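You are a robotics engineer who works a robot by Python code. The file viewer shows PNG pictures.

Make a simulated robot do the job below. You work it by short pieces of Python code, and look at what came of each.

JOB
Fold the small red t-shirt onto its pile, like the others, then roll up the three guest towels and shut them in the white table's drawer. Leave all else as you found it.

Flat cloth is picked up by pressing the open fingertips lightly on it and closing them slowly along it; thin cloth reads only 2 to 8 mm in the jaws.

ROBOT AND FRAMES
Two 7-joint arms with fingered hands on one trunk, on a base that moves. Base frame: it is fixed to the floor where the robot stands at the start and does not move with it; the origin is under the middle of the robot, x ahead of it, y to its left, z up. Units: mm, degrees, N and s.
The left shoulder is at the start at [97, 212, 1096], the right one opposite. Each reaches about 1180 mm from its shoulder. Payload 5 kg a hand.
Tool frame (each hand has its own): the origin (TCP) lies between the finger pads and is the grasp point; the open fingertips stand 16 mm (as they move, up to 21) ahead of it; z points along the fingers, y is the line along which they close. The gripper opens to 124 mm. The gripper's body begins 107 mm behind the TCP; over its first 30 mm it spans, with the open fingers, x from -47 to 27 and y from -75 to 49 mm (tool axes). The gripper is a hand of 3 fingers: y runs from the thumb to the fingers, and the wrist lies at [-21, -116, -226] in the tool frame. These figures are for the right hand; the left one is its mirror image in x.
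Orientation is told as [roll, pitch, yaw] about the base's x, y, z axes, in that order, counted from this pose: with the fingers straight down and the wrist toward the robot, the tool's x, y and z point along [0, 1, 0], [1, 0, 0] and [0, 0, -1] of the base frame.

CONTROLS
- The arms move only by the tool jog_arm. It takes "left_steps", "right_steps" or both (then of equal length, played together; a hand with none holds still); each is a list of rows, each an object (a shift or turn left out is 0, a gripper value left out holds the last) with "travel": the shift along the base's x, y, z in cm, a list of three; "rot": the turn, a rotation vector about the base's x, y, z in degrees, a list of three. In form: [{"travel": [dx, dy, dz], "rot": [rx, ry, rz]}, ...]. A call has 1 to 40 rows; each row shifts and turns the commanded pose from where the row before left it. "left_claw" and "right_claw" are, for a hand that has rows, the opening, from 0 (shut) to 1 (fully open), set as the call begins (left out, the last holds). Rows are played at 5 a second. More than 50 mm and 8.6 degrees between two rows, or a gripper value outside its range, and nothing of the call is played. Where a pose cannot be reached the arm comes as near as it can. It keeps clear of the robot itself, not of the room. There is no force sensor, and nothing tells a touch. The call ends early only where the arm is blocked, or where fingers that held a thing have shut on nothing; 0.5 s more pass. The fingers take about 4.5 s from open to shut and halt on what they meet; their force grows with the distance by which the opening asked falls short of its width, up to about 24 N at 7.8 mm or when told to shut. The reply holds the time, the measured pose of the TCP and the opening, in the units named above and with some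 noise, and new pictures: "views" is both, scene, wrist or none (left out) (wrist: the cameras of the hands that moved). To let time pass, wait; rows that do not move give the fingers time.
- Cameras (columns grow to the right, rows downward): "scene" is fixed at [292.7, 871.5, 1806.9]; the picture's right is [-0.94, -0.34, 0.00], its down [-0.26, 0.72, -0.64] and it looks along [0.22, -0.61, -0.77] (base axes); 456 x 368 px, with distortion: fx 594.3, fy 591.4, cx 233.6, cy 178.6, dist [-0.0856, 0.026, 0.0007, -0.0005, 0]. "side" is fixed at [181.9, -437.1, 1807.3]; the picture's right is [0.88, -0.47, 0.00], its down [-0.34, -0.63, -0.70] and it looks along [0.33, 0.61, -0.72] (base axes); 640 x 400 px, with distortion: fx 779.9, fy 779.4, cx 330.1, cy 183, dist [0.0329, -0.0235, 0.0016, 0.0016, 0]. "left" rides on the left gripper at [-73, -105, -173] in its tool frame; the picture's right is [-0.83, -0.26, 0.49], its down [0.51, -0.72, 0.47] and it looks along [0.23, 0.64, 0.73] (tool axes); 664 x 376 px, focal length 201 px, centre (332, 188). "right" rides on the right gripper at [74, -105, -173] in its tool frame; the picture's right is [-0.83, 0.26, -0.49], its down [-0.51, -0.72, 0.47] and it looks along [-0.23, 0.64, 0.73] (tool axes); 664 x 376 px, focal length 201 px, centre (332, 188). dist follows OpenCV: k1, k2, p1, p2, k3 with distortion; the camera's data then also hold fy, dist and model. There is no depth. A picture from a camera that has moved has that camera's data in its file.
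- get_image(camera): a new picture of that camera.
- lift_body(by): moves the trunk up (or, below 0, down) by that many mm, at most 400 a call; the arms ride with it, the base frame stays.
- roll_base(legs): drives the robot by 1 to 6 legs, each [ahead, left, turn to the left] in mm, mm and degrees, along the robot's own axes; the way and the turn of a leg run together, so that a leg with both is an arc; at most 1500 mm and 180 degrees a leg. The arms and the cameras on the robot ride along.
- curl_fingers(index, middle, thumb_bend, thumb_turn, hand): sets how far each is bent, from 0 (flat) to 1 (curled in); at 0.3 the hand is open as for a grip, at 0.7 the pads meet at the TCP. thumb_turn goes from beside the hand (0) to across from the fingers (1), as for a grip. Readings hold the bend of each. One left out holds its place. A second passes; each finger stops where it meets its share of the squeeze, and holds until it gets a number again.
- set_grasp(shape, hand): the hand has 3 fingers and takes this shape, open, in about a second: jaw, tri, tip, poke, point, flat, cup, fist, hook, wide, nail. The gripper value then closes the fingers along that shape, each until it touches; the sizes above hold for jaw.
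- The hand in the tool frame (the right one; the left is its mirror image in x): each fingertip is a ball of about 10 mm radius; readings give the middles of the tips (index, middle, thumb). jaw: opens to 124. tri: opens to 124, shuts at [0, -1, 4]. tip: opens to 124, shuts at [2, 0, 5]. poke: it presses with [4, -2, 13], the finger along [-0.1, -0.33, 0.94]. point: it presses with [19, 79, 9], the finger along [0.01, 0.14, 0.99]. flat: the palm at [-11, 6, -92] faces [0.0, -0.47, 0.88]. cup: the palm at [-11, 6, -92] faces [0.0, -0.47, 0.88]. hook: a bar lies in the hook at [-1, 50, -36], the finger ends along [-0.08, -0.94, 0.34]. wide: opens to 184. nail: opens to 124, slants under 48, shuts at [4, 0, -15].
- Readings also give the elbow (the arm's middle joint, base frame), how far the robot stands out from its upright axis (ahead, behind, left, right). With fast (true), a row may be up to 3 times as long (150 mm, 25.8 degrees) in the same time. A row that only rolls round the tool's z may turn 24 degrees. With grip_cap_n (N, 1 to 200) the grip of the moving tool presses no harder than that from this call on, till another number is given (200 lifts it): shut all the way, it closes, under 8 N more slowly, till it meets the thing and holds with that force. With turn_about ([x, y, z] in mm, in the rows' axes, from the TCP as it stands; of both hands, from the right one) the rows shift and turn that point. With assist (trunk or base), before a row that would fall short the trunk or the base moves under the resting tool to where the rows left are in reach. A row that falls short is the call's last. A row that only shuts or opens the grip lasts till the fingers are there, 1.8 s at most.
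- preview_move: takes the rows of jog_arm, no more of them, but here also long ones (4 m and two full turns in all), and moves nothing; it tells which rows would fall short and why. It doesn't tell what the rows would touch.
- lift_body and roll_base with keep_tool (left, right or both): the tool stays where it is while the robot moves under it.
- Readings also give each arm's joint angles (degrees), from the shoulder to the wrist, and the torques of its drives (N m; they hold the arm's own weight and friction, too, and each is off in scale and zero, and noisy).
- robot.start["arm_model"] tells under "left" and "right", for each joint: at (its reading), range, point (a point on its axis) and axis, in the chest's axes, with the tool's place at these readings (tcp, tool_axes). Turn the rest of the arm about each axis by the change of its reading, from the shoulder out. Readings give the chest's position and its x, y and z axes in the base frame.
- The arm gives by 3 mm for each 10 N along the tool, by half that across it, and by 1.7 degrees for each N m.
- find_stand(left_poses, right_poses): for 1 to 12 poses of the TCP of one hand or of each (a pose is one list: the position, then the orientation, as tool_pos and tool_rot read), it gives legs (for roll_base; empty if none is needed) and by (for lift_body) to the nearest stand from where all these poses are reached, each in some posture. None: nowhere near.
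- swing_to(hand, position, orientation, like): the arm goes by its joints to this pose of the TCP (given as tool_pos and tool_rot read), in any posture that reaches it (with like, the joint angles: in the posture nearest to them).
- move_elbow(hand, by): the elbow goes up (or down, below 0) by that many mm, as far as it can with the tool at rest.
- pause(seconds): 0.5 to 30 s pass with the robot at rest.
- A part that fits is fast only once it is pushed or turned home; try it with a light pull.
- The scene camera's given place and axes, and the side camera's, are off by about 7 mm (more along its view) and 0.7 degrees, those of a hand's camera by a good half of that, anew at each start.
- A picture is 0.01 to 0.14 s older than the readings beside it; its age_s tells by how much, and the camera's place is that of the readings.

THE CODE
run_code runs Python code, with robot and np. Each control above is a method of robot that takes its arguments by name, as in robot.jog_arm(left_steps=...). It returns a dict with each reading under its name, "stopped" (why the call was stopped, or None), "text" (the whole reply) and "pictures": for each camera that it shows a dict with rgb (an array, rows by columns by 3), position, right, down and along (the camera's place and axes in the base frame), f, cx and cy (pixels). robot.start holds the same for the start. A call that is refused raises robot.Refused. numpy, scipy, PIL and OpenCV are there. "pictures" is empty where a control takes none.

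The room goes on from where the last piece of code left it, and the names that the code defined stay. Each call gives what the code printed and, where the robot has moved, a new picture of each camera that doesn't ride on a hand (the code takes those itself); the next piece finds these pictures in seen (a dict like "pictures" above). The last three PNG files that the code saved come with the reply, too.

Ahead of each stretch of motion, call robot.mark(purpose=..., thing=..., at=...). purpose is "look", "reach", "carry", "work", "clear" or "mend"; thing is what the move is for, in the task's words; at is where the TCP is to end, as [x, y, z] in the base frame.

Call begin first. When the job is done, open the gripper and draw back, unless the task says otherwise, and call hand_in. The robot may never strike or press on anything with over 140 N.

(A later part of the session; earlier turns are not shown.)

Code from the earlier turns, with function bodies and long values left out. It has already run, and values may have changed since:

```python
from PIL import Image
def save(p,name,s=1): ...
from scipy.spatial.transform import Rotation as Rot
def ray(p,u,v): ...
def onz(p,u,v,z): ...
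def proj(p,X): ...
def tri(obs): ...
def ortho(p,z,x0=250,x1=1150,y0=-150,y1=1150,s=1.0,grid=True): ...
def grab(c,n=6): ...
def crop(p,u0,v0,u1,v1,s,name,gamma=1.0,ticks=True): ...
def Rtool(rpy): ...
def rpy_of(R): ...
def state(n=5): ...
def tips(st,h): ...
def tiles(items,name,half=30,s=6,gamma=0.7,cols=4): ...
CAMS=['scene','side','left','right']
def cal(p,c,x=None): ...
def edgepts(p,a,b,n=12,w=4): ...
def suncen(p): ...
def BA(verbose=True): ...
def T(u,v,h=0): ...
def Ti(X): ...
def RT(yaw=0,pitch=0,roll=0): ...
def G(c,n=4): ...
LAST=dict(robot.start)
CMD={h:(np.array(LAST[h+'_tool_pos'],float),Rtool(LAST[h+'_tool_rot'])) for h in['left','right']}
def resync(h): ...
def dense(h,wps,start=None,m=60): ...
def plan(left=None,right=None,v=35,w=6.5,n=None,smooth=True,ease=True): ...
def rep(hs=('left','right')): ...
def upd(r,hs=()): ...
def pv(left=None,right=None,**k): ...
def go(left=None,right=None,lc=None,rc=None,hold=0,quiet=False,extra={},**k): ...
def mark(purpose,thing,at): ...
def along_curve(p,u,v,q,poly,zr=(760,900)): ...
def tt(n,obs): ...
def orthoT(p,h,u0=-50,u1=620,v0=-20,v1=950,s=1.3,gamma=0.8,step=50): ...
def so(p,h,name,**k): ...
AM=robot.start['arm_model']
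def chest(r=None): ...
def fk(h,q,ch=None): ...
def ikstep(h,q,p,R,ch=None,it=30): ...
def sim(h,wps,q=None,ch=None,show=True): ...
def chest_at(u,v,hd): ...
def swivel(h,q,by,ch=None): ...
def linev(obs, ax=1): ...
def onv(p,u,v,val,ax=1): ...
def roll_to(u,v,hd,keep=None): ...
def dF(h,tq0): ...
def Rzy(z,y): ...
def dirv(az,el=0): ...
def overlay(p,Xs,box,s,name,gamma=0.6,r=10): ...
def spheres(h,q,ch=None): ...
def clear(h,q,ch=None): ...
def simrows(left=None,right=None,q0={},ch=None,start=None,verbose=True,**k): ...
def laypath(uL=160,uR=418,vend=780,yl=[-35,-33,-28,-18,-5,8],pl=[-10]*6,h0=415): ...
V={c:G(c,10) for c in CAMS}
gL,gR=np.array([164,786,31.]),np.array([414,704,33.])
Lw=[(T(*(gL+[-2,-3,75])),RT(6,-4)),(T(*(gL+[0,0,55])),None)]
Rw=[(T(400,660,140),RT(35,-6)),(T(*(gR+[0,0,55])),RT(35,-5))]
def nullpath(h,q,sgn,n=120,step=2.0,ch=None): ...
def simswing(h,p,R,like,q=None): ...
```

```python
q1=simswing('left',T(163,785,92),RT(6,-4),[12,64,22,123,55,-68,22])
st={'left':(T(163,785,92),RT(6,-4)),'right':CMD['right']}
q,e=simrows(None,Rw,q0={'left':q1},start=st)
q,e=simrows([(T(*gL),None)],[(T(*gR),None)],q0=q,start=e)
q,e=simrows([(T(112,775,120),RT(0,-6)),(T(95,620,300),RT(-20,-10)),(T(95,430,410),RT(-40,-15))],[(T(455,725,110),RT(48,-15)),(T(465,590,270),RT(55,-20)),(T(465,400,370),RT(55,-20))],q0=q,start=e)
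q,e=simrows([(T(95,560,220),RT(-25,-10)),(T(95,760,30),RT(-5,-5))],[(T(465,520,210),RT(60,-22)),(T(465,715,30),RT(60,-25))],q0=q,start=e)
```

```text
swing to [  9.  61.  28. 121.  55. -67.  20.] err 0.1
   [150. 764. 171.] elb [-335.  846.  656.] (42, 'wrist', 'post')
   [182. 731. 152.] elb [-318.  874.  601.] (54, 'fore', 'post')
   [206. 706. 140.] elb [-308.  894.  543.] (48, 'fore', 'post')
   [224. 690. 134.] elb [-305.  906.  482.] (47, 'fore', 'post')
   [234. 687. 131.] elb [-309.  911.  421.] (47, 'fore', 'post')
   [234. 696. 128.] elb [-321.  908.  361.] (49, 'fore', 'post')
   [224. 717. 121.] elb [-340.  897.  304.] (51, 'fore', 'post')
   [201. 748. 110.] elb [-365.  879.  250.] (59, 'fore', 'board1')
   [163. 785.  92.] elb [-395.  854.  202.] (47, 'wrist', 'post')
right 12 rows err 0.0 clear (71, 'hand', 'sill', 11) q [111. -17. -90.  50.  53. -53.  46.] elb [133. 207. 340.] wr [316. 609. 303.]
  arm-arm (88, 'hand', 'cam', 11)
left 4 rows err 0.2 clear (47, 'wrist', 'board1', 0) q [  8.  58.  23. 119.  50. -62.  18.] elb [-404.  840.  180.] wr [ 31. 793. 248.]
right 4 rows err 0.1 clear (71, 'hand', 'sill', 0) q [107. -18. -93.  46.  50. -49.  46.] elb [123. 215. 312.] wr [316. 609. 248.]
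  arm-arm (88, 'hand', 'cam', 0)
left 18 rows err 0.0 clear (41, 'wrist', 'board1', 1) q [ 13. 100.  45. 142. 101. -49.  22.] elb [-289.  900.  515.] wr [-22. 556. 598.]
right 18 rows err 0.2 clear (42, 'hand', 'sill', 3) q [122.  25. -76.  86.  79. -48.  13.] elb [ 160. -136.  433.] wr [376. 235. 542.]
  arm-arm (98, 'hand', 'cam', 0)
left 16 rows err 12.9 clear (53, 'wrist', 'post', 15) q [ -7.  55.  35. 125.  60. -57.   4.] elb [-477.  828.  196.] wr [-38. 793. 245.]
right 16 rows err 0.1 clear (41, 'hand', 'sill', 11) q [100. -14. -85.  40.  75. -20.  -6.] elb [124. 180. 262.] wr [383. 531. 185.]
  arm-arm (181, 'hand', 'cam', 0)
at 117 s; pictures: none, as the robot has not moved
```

```python
def swing(h,p,R,like):
    r=upd(robot.swing_to(hand=h,position=[float(a) for a in p],orientation=[float(a) for a in rpy_of(R)],like=[float(a) for a in like]))
    CMD[h]=(np.array(p,float),R);rep([h]);return r
def tipsat(h,p,R): return np.array(p)+np.vstack([LAST[h+'_fingertips'],[0,0,0]])@R.T
mark('reach','small red t-shirt',T(*gL))
swing('left',T(163,785,92),RT(6,-4),q1)
mark('reach','small red t-shirt',T(*gR))
go(None,Rw)
V={c:G(c,5) for c in ['left','right']}
overlay(V['left'],tipsat('left',T(*gL),RT(6,-4)),(270,150,450,320),6,'a.png',0.55)
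overlay(V['right'],tipsat('right',T(*gR),RT(35,-5)),(220,150,400,320),6,'b.png',0.55)
```

```text
left T [163.3 784.7  92.4] base [525.7 743.4 868.4] rot [-0.2, -4.0, 17.8] err [ 0.3 -0.2  0.4] 0.2 w 52.4 
   tips [[-7.8, 35.7, 5.2], [15.3, 35.8, 4.8], [0.4, -36.3, 3.9]] tip h [89.7 90.1 86. ] 
   q [8.8, 60.8, 27.7, 121.3, 54.9, -67.0, 19.4] tq [10.97, 24.48, 21.06, 7.07, -0.06, 1.27, 0.13] elb [-34.9, 696.0, 975.9]
t 123.9 rows 12
right T [413.  704.2  87.4] base [786.6 715.9 863.4] rot [0.0, -4.9, 47.0] err [-1.   0.  -0.6] 0.2 w 53.3 
   tips [[8.3, 35.0, 4.9], [-15.8, 35.5, 4.7], [-0.2, -37.0, 2.7]] tip h [85.5 85.7 81.5] 
   q [110.9, -17.0, -90.4, 49.8, 52.6, -53.3, 45.8] tq [63.3, -2.59, 17.75, 3.99, -0.64, 0.94, -0.22] elb [615.0, 172.1, 1115.0]
at 124 s; pictures: scene, side, a.png, b.png
```

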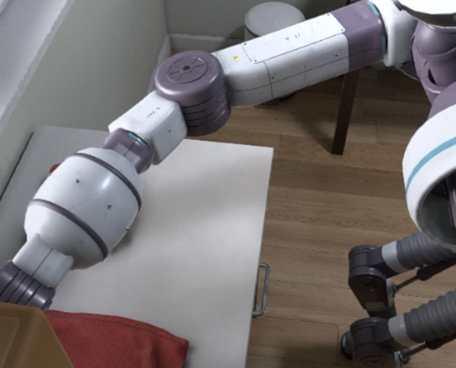

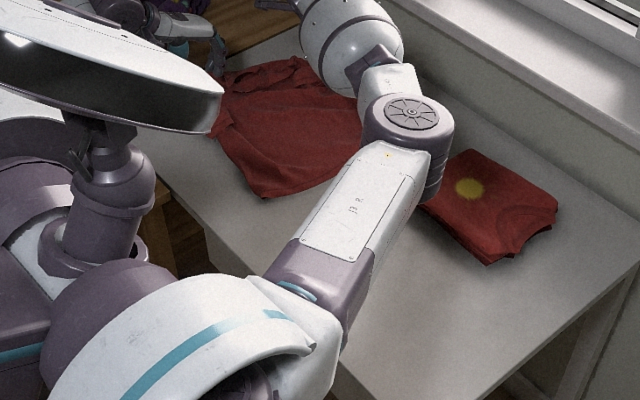

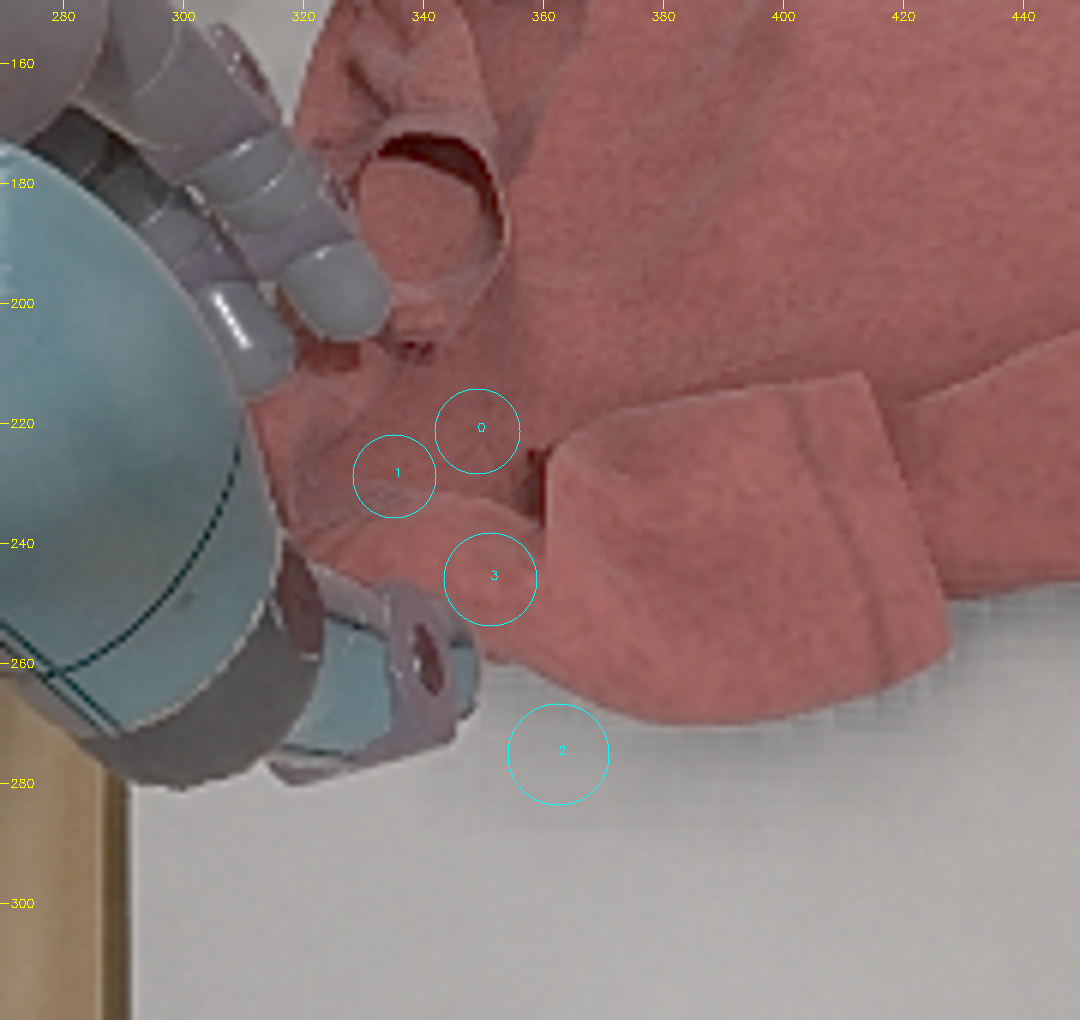

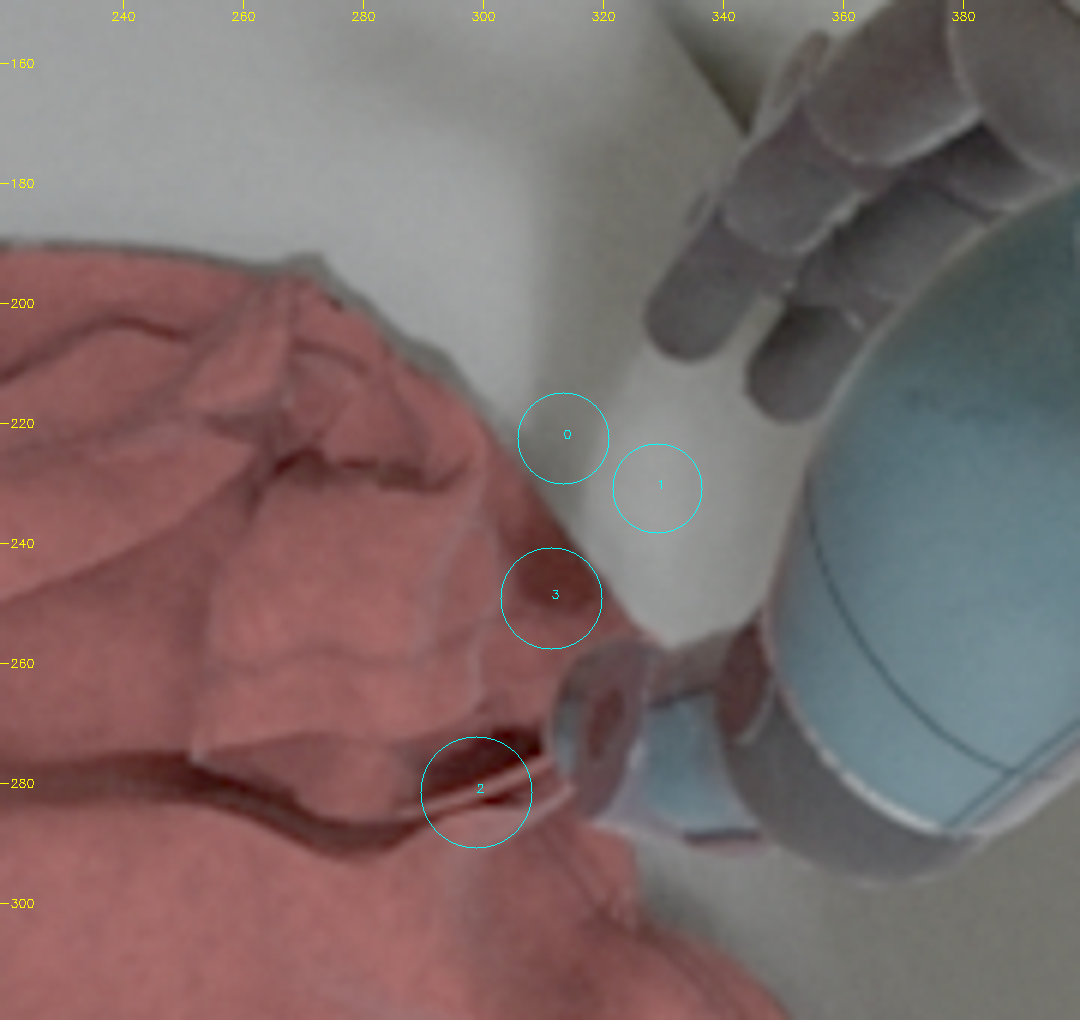

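```python
gL,gR=np.array([163,785,30.]),np.array([411,711,32.])
go([(T(*gL),None)],[(T(*gR),None)],v=18)
Vb={c:G(c,2) for c in ['left','right']}
go([(T(*gL),None)],[(T(*gR),None)],lc=0,rc=0,hold=3)
V={c:G(c,2) for c in ['left','right']}
def pair(name,items,s=4,gamma=0.55):
    im=np.hstack([p['rgb'][b[1]:b[3],b[0]:b[2]] for p,b in items]);im=(255*(im/255.)**gamma).astype(np.uint8)
    Image.fromarray(im).resize((im.shape[1]*s,im.shape[0]*s),Image.BICUBIC).save(name)
BL,BR=(270,150,440,320),(224,150,394,320)
pair('a.png',[(Vb['left'],BL),(Vb['right'],BR)]);pair('b.png',[(V['left'],BL),(V['right'],BR)])
```

```text
t 125.2 rows 5
left T [163.2 784.8  30.2] base [525.6 743.5 806.2] rot [-0.1, -4.0, 17.7] err [ 0.2 -0.1  0.2] 0.2 w 52.4 
   tips [[-7.8, 35.7, 5.2], [15.3, 35.8, 4.8], [0.4, -36.3, 3.9]] tip h [27.5 27.9 23.8] 
   q [8.1, 57.7, 22.8, 118.8, 50.5, -61.8, 18.0] tq [9.69, 22.8, 21.51, 8.94, 0.02, 1.43, 0.03] elb [-41.0, 680.2, 953.1]
right T [411.1 710.4  30.9] base [783.5 721.5 806.9] rot [0.0, -5.0, 47.0] err [ 0.2 -0.6 -1.1] 0.2 w 53.3 
   tips [[8.3, 35.0, 4.9], [-15.8, 35.5, 4.7], [-0.2, -37.0, 2.7]] tip h [29.1 29.3 25. ] 
   q [107.2, -19.1, -92.8, 45.3, 50.6, -49.2, 46.0] tq [62.08, -6.85, 16.23, 4.48, -0.63, 0.97, -0.28] elb [599.0, 184.0, 1087.2]
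t 128.9 rows 4
left T [162.9 784.7  30.3] base [525.3 743.3 806.3] rot [-0.2, -4.0, 17.7] err [-0.1 -0.3  0.3] 0.3 w 0.0 
   tips [[-8.0, 6.8, 5.8], [14.8, 5.1, 4.1], [0.0, -12.4, 5.0]] tip h [25.  26.5 24.4] 
   q [8.1, 57.7, 22.9, 118.9, 50.5, -61.8, 18.0] tq [10.25, 23.17, 21.15, 8.73, 0.14, 1.28, 0.12] elb [-42.0, 680.0, 953.1]
right T [410.7 710.6  31.3] base [783.1 721.7 807.3] rot [0.0, -5.0, 47.0] err [-0.2 -0.4 -0.7] 0.2 w 0.0 
   tips [[11.9, 4.5, 6.0], [-16.0, 2.4, 4.9], [0.1, -11.3, 4.8]] tip h [25.7 26.6 25.5] 
   q [107.2, -19.1, -92.7, 45.3, 50.6, -49.2, 46.1] tq [61.12, -5.45, 16.81, 4.34, -0.59, 0.96, -0.21] elb [599.0, 184.0, 1087.2]
at 130 s; pictures: scene, side, a.png, b.png
```

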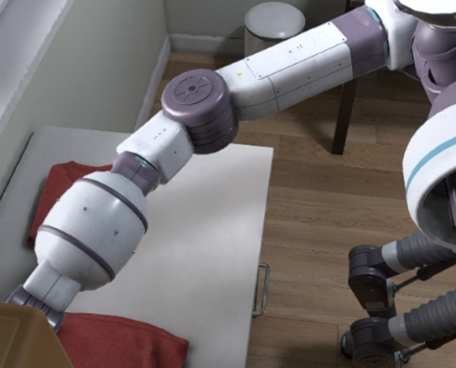

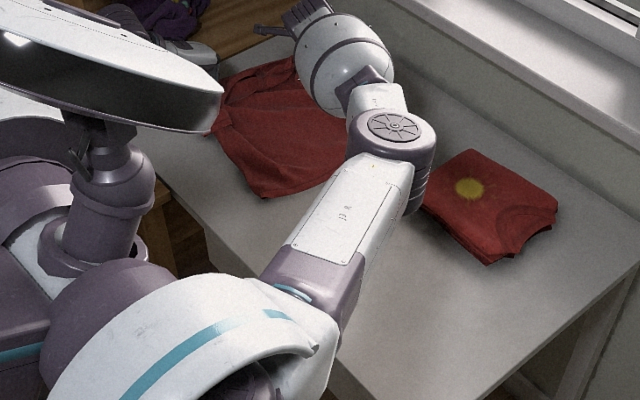

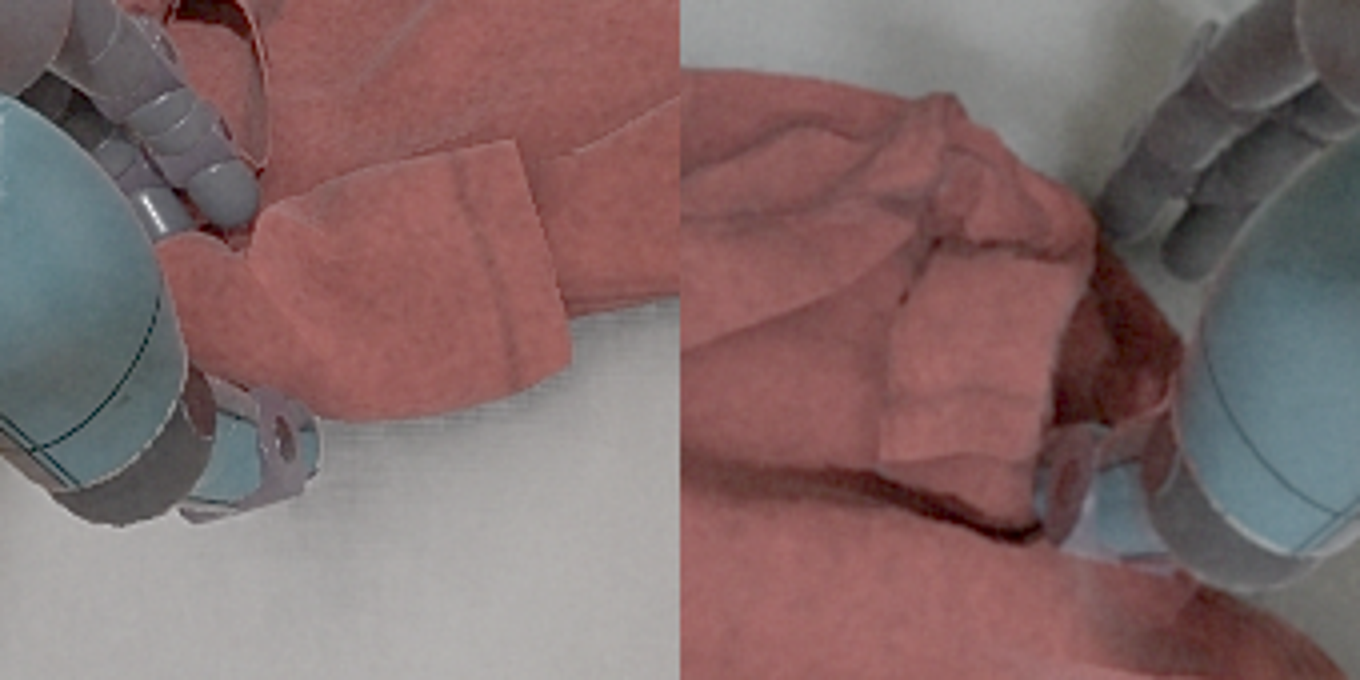

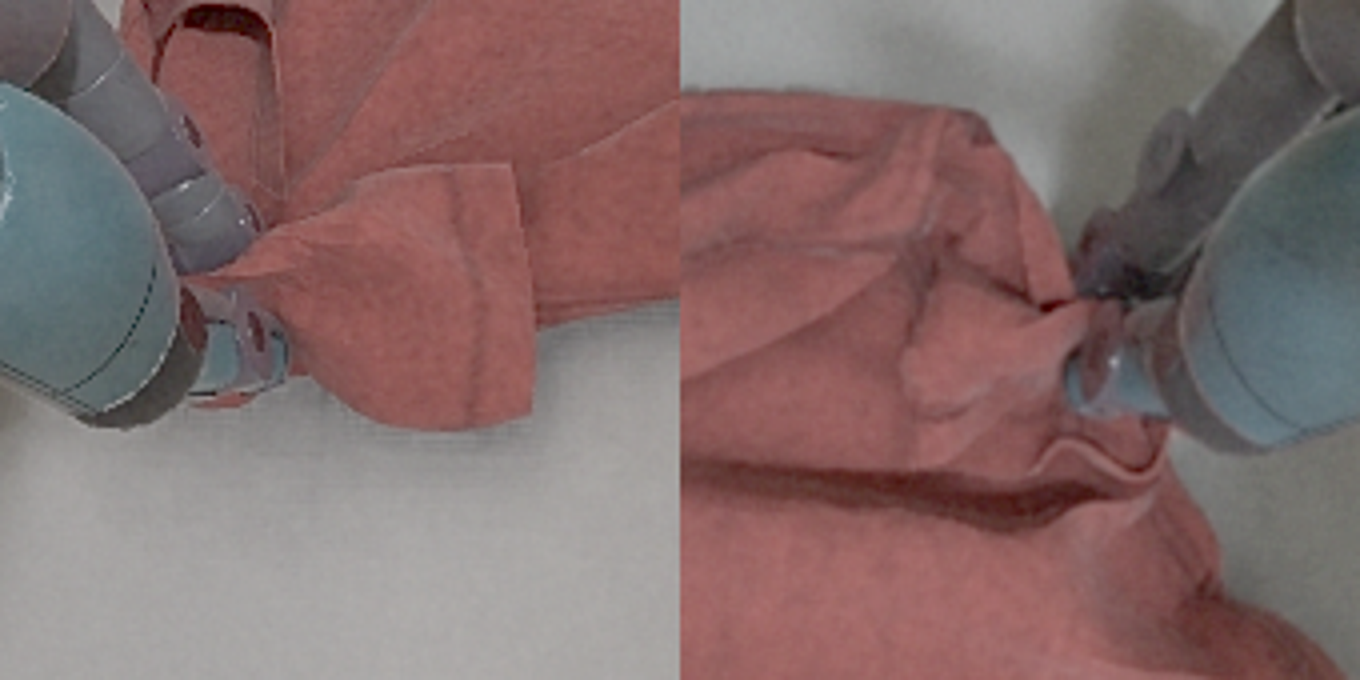

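```python
mark('work','small red t-shirt',T(120,760,130))
Lw=[(T(150,782,75),RT(3,-5)),(T(118,755,135),RT(-5,-6))];Rw=[(T(425,712,75),RT(42,-9)),(T(452,712,125),RT(50,-15))]
q,e=simrows(Lw,Rw,v=20)
go(Lw,Rw,v=20)
V={c:G(c,4) for c in CAMS}
save(V['left'],'a.png',2);save(V['right'],'b.png',2)
```

```text
left 8 rows err 0.1 clear (43, 'wrist', 'board1', 3) q [  2.  58.  40. 128.  66. -69.   7.] elb [-432.  844.  198.] wr [-18. 788. 347.]
right 8 rows err 0.2 clear (48, 'hand', 'sill', 7) q [111. -14. -88.  49.  60. -38.  26.] elb [145. 181. 340.] wr [359. 568. 313.]
  arm-arm (88, 'hand', 'cam', 0)
t 132.0 rows 8
left T [118.1 754.4 135.9] base [487.7 704.5 911.9] rot [-0.1, -6.2, 6.8] err [ 0.2 -0.5  0.9] 0.2 w 0.0 
   tips [[-8.0, 6.8, 5.8], [14.8, 5.1, 4.1], [0.0, -12.4, 5.0]] tip h [130.9 132.3 129.6] 
   q [1.8, 57.8, 39.8, 127.6, 65.7, -68.7, 7.1] tq [7.92, 22.22, 20.11, 5.31, 0.26, 1.45, 0.05] elb [-68.2, 678.0, 972.2]
right T [452.2 712.2 124.4] base [823.4 731.7 900.4] rot [-0.1, -15.0, 61.8] err [ 0.2  0.2 -0.6] 0.1 w 0.0 
   tips [[11.9, 4.5, 6.0], [-16.0, 2.4, 4.9], [0.1, -11.3, 4.8]] tip h [119.7 120.3 116.8] 
   q [110.6, -13.8, -87.2, 48.6, 59.2, -38.2, 25.7] tq [65.37, -1.7, 18.18, 4.63, -0.43, 1.32, -0.2] elb [630.1, 149.0, 1114.8]
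at 133 s; pictures: scene, side, a.png, b.png
```

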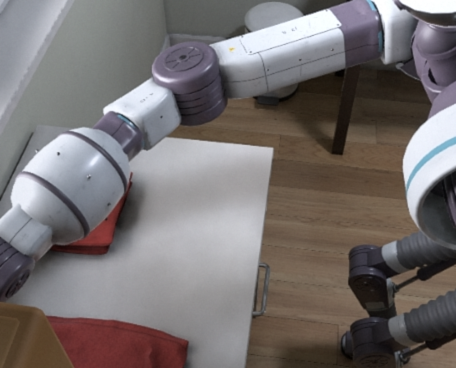

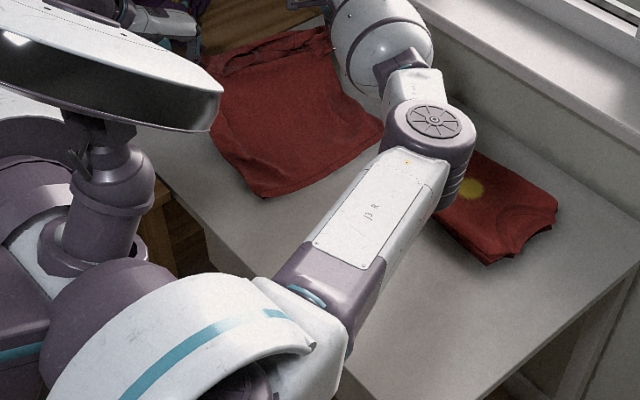

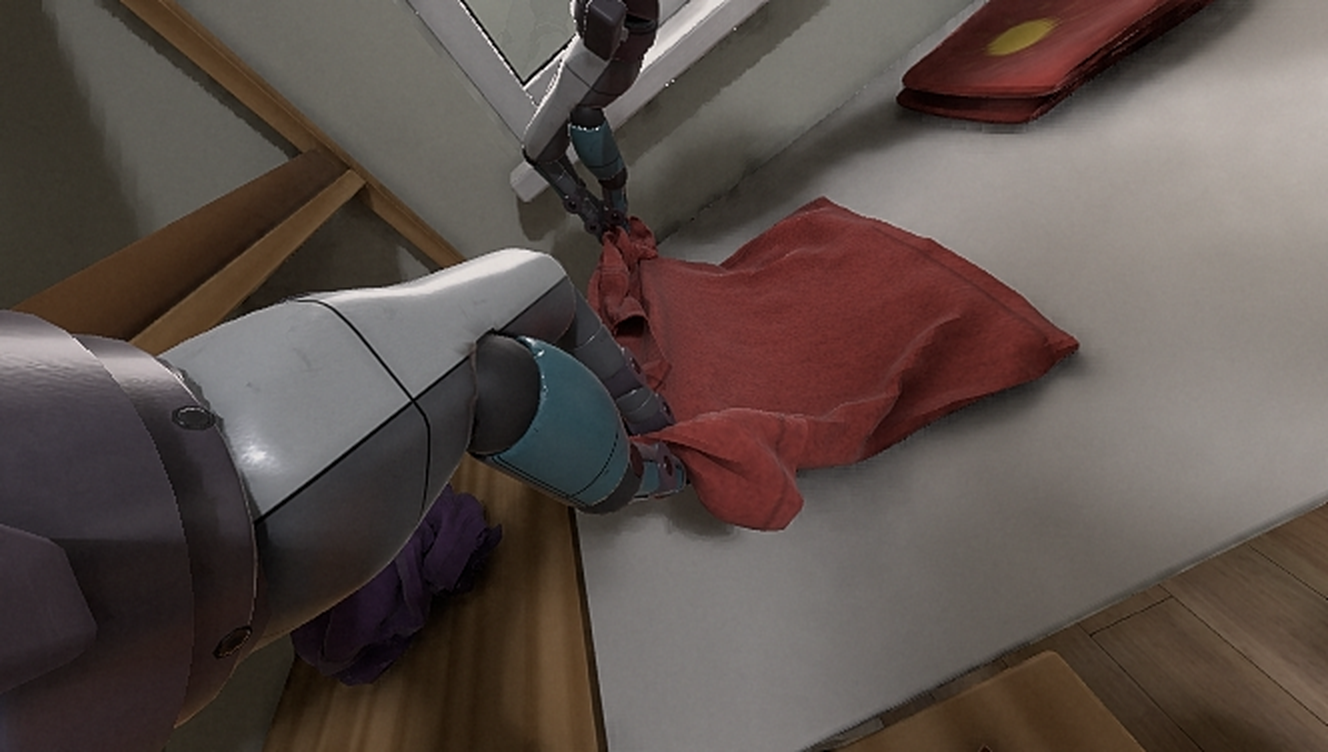

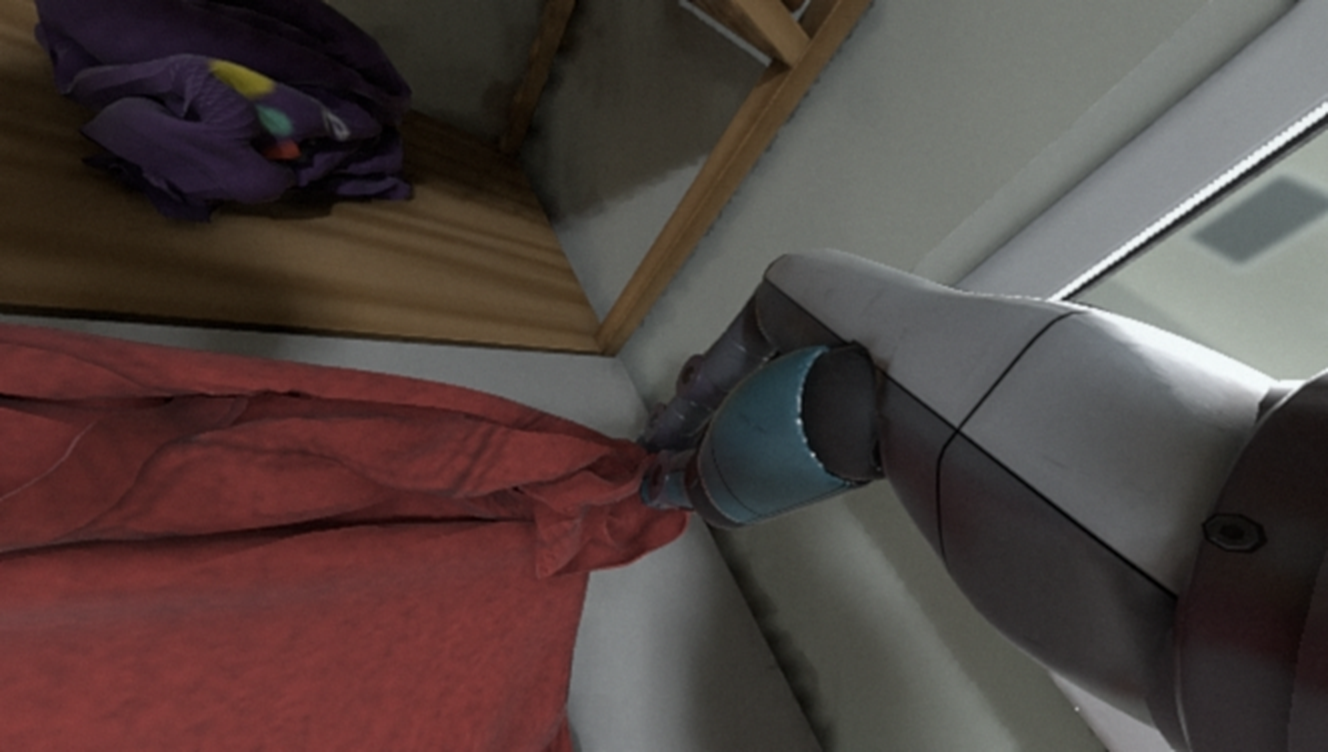

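```python
Lw=[(T(102,640,270),RT(-20,-10)),(T(97,440,390),RT(-40,-15))];Rw=[(T(462,615,265),RT(55,-20)),(T(467,420,380),RT(55,-20))]
q,e=simrows(Lw,Rw,v=28)
mark('work','small red t-shirt',Lw[-1][0])
go(Lw,Rw,v=28)
G('left',8)
V={c:G(c,4) for c in CAMS}
save(V['left'],'a.png',2);save(V['right'],'b.png',2)
crop(V['scene'],0,80,260,368,4,'c.png',0.7)
```

```text
left 17 rows err 0.1 clear (57, 'wrist', 'post', 0) q [ 16.  98.  40. 142.  99. -48.  20.] elb [-296.  903.  499.] wr [-20. 566. 578.]
right 17 rows err 0.2 clear (49, 'hand', 'sill', 0) q [122.  22. -76.  84.  79. -49.  13.] elb [ 166. -116.  437.] wr [378. 255. 552.]
  arm-arm (140, 'hand', 'cam', 0)
t 136.4 rows 17
left T [ 96.6 439.9 389.8] base [ 531.2  392.3 1165.8] rot [-0.2, -14.9, -28.2] err [-0.4 -0.1 -0.2] 0.2 w 0.0 
   tips [[-8.0, 6.8, 5.8], [14.8, 5.1, 4.1], [0.6, -10.6, 4.2]] tip h [386.  387.1 383. ] 
   q [16.4, 98.6, 39.9, 142.2, 99.9, -48.5, 19.8] tq [12.24, 20.32, 17.2, -10.11, 0.28, 1.55, 0.19] elb [52.9, 764.9, 1274.1]
right T [466.5 420.5 379.8] base [ 897.2  449.2 1155.8] rot [0.0, -19.8, 67.1] err [-0.6  0.4 -0.2] 0.3 w 0.0 
   tips [[11.9, 4.5, 6.0], [-16.0, 2.4, 4.9], [0.1, -11.3, 4.8]] tip h [375.7 376.  371.5] 
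   q [123.8, 22.6, -77.6, 84.0, 80.4, -48.0, 12.9] tq [67.38, 3.3, 24.87, -0.38, -0.37, 1.44, -0.26] elb [712.9, -139.9, 1222.1]
at 139 s; pictures: scene, side, a.png, b.png, c.png
```

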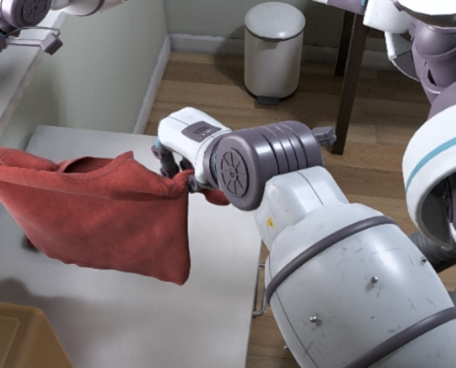

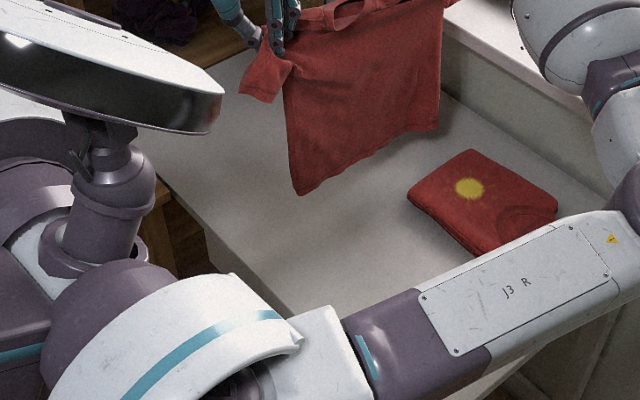

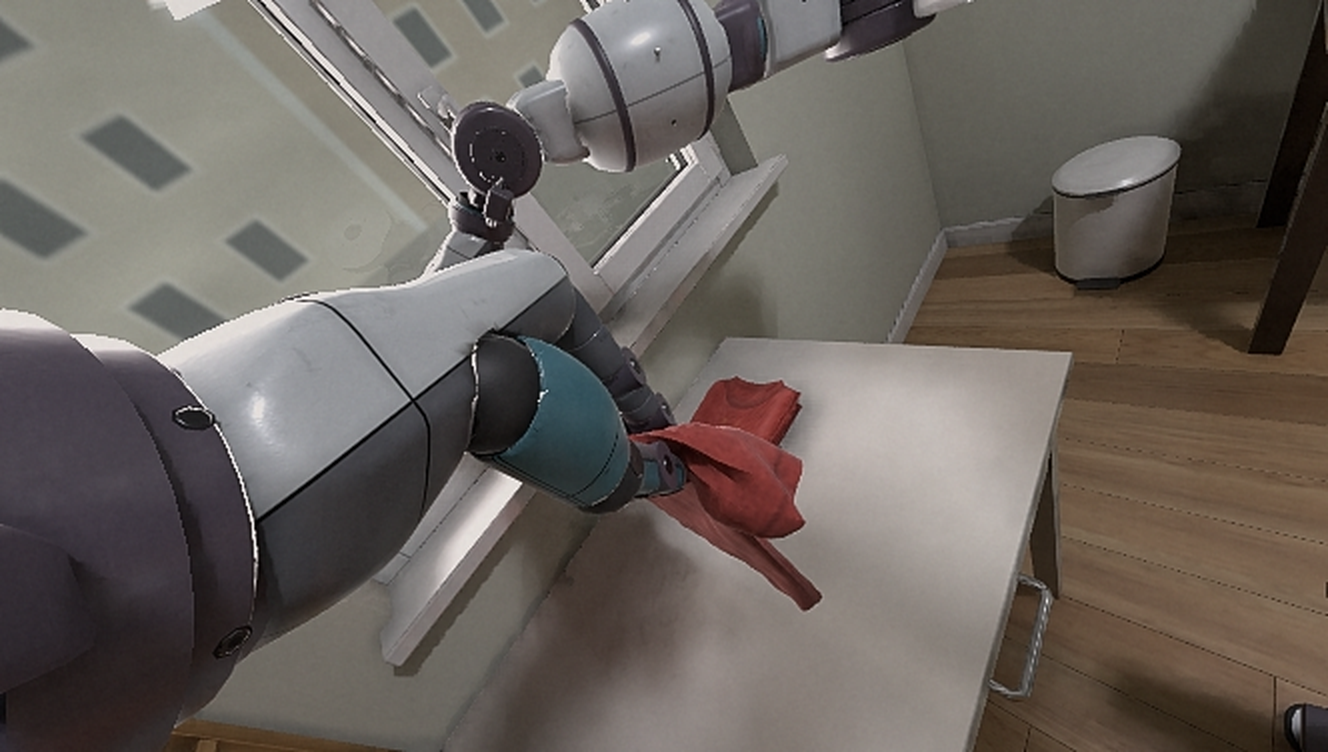

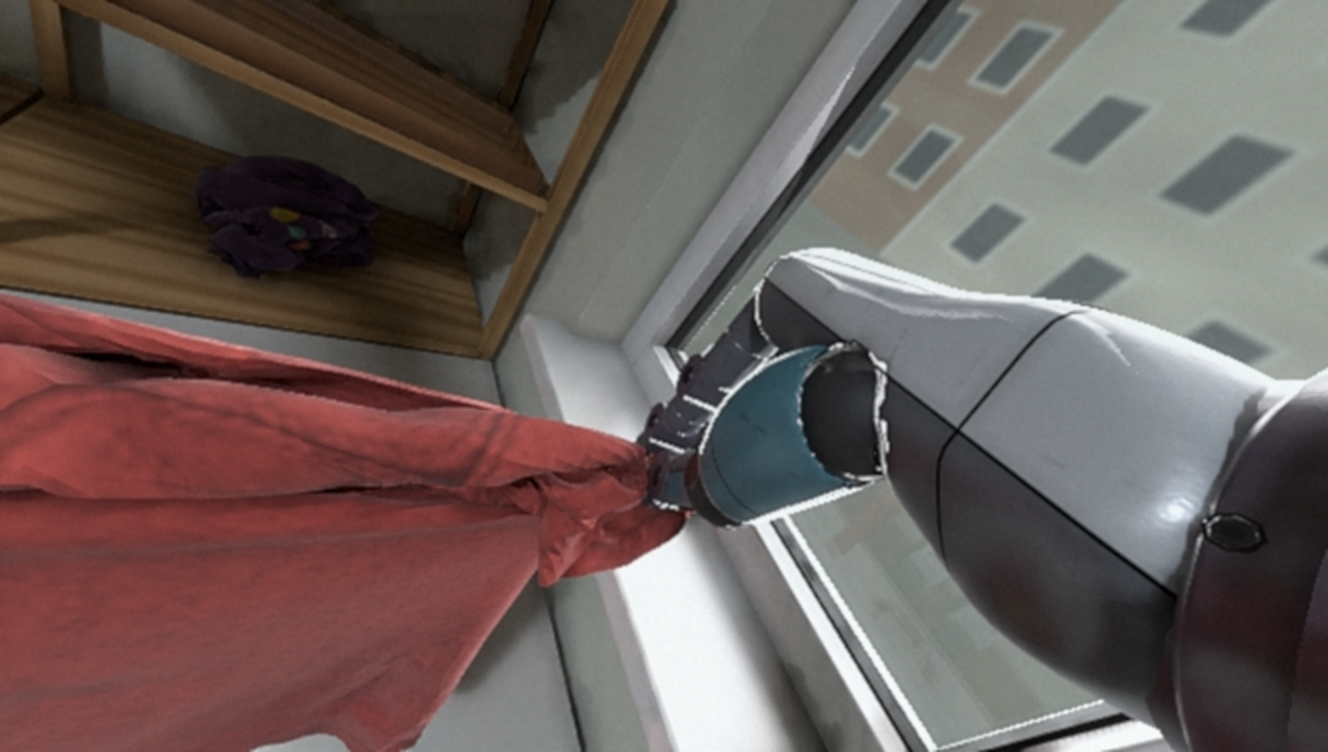

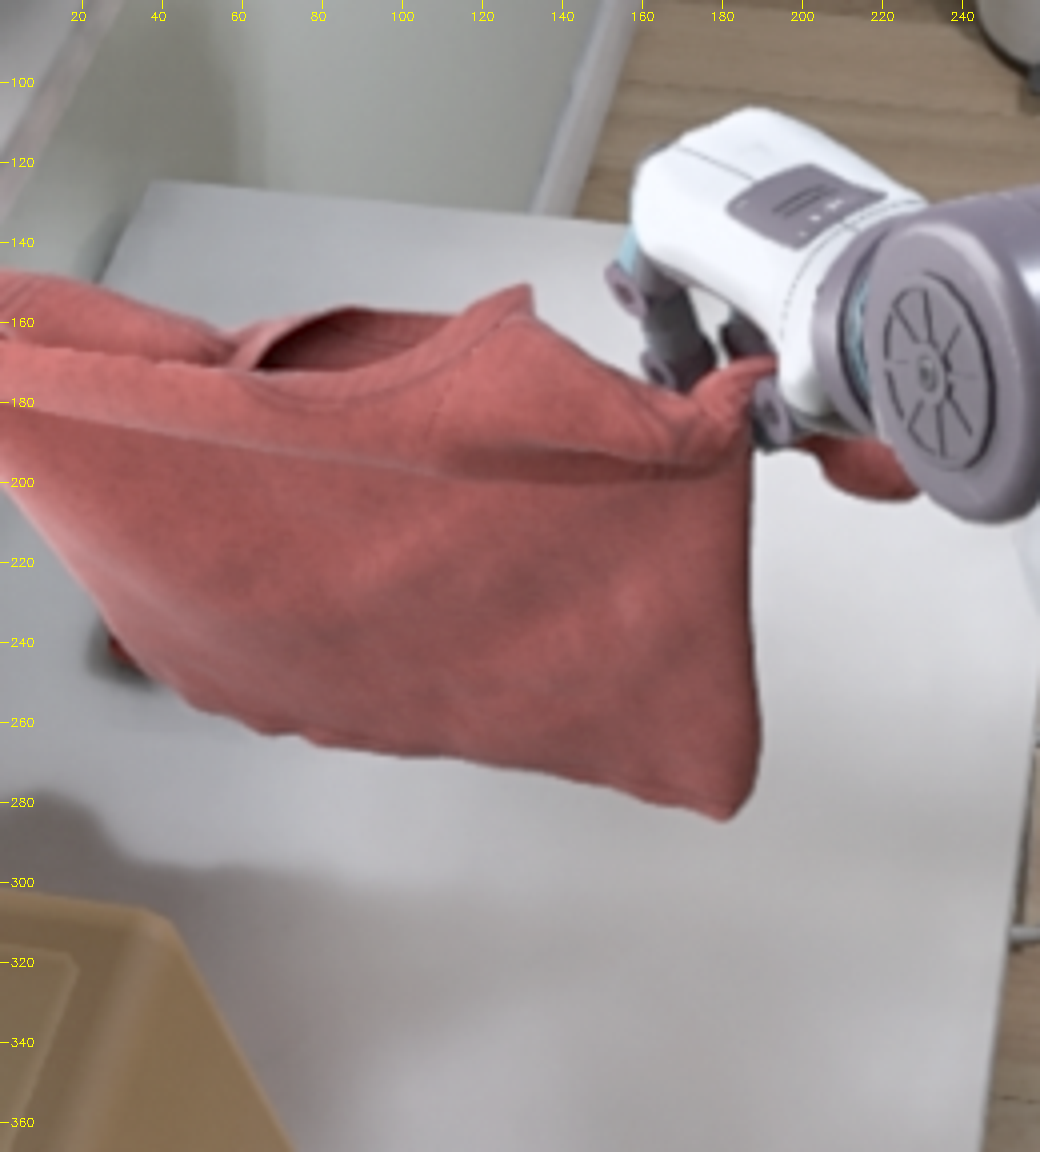

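```python
a=tt('hem near',[('side',301,196),('scene',181,284),('left',405,304)])
print(onv(V['side'],439,127,425),onv(V['side'],439,127,410),onv(V['side'],370,152,435))
crop(V['side'],230,0,470,210,5,'a.png',0.55)
```

```text
hem near [132. 431.  65.] [567.8 390.7 841.3] [0.8, 1.9, 2.6]
[465. 425.  34.] [447. 410.  55.] [295. 435.  65.]
at 139 s; pictures: a.png
```

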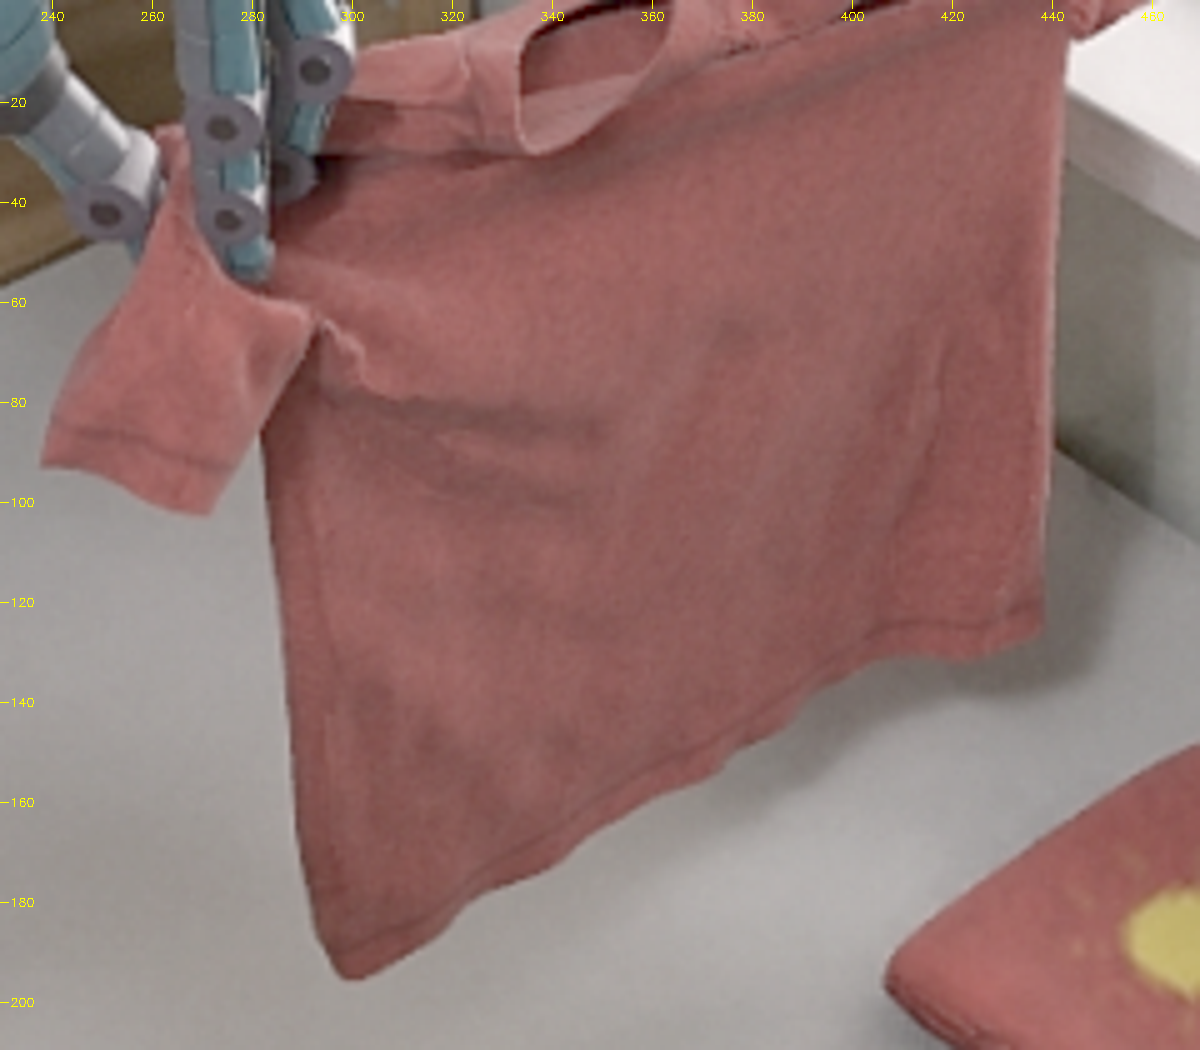

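```python
vh=[(395,365),(400,320),(460,268),(550,190),(640,110),(722,30)]
Lw=[(T(95,v+4,h+3),RT(y,p)) for (v,h),y,p in zip(vh,[-40,-38,-32,-24,-15,-10],[-15,-13,-10,-8,-6,-5])]
Rw=[(T(469,v-4,h),RT(y,p)) for (v,h),y,p in zip(vh,[55,55,55,56,56,56],[-18,-16,-14,-14,-14,-14])]
q,e=simrows(Lw,Rw,v=28)
mark('work','small red t-shirt',Lw[-1][0])
go(Lw,Rw,v=28)
V={c:G(c,4) for c in CAMS}
save(V['left'],'a.png',2);save(V['right'],'b.png',2)
```

```text
left 21 rows err 47.6 clear (67, 'elbow', 'towels', 20) q [ -6.  56.  33. 127.  62. -57.   2.] elb [-470.  830.  192.] wr [-34. 770. 247.]
right 21 rows err 0.2 clear (29, 'hand', 'sill', 15) q [104. -21. -86.  29.  77. -31.  -4.] elb [109. 236. 295.] wr [393. 568. 221.]
  arm-arm (157, 'hand', 'cam', 4)
t 139.9 rows 21
left T [ 96.9 415.1 382.5] base [ 536.6  368.1 1158.5] rot [-0.1, -14.9, -28.2] err [  65.7 -303.8  349.5] 31.6 w 0.0 
   tips [[-8.0, 6.8, 5.8], [14.8, 5.1, 4.1], [0.6, -10.6, 4.2]] tip h [378.7 379.8 375.7] 
   q [14.9, 103.1, 39.5, 143.7, 96.5, -44.2, 25.4] tq [13.23, 18.49, 16.6, -11.88, 0.36, 1.44, 0.17] elb [67.1, 760.1, 1308.0]
right T [468.2 394.6 371.1] base [ 904.2  424.2 1147.1] rot [0.0, -18.7, 67.0] err [  65.6 -316.7  341.1] 4.8 w 0.0 
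   tips [[11.9, 4.5, 6.0], [-16.0, 2.4, 4.9], [0.1, -11.3, 4.8]] tip h [366.9 367.2 362.9] 
   q [123.6, 24.9, -78.0, 85.1, 82.2, -48.4, 11.1] tq [66.0, 3.76, 25.02, -1.21, -0.39, 1.59, -0.35] elb [711.1, -159.1, 1220.0]
at 143 s; pictures: scene, side, a.png, b.png
```

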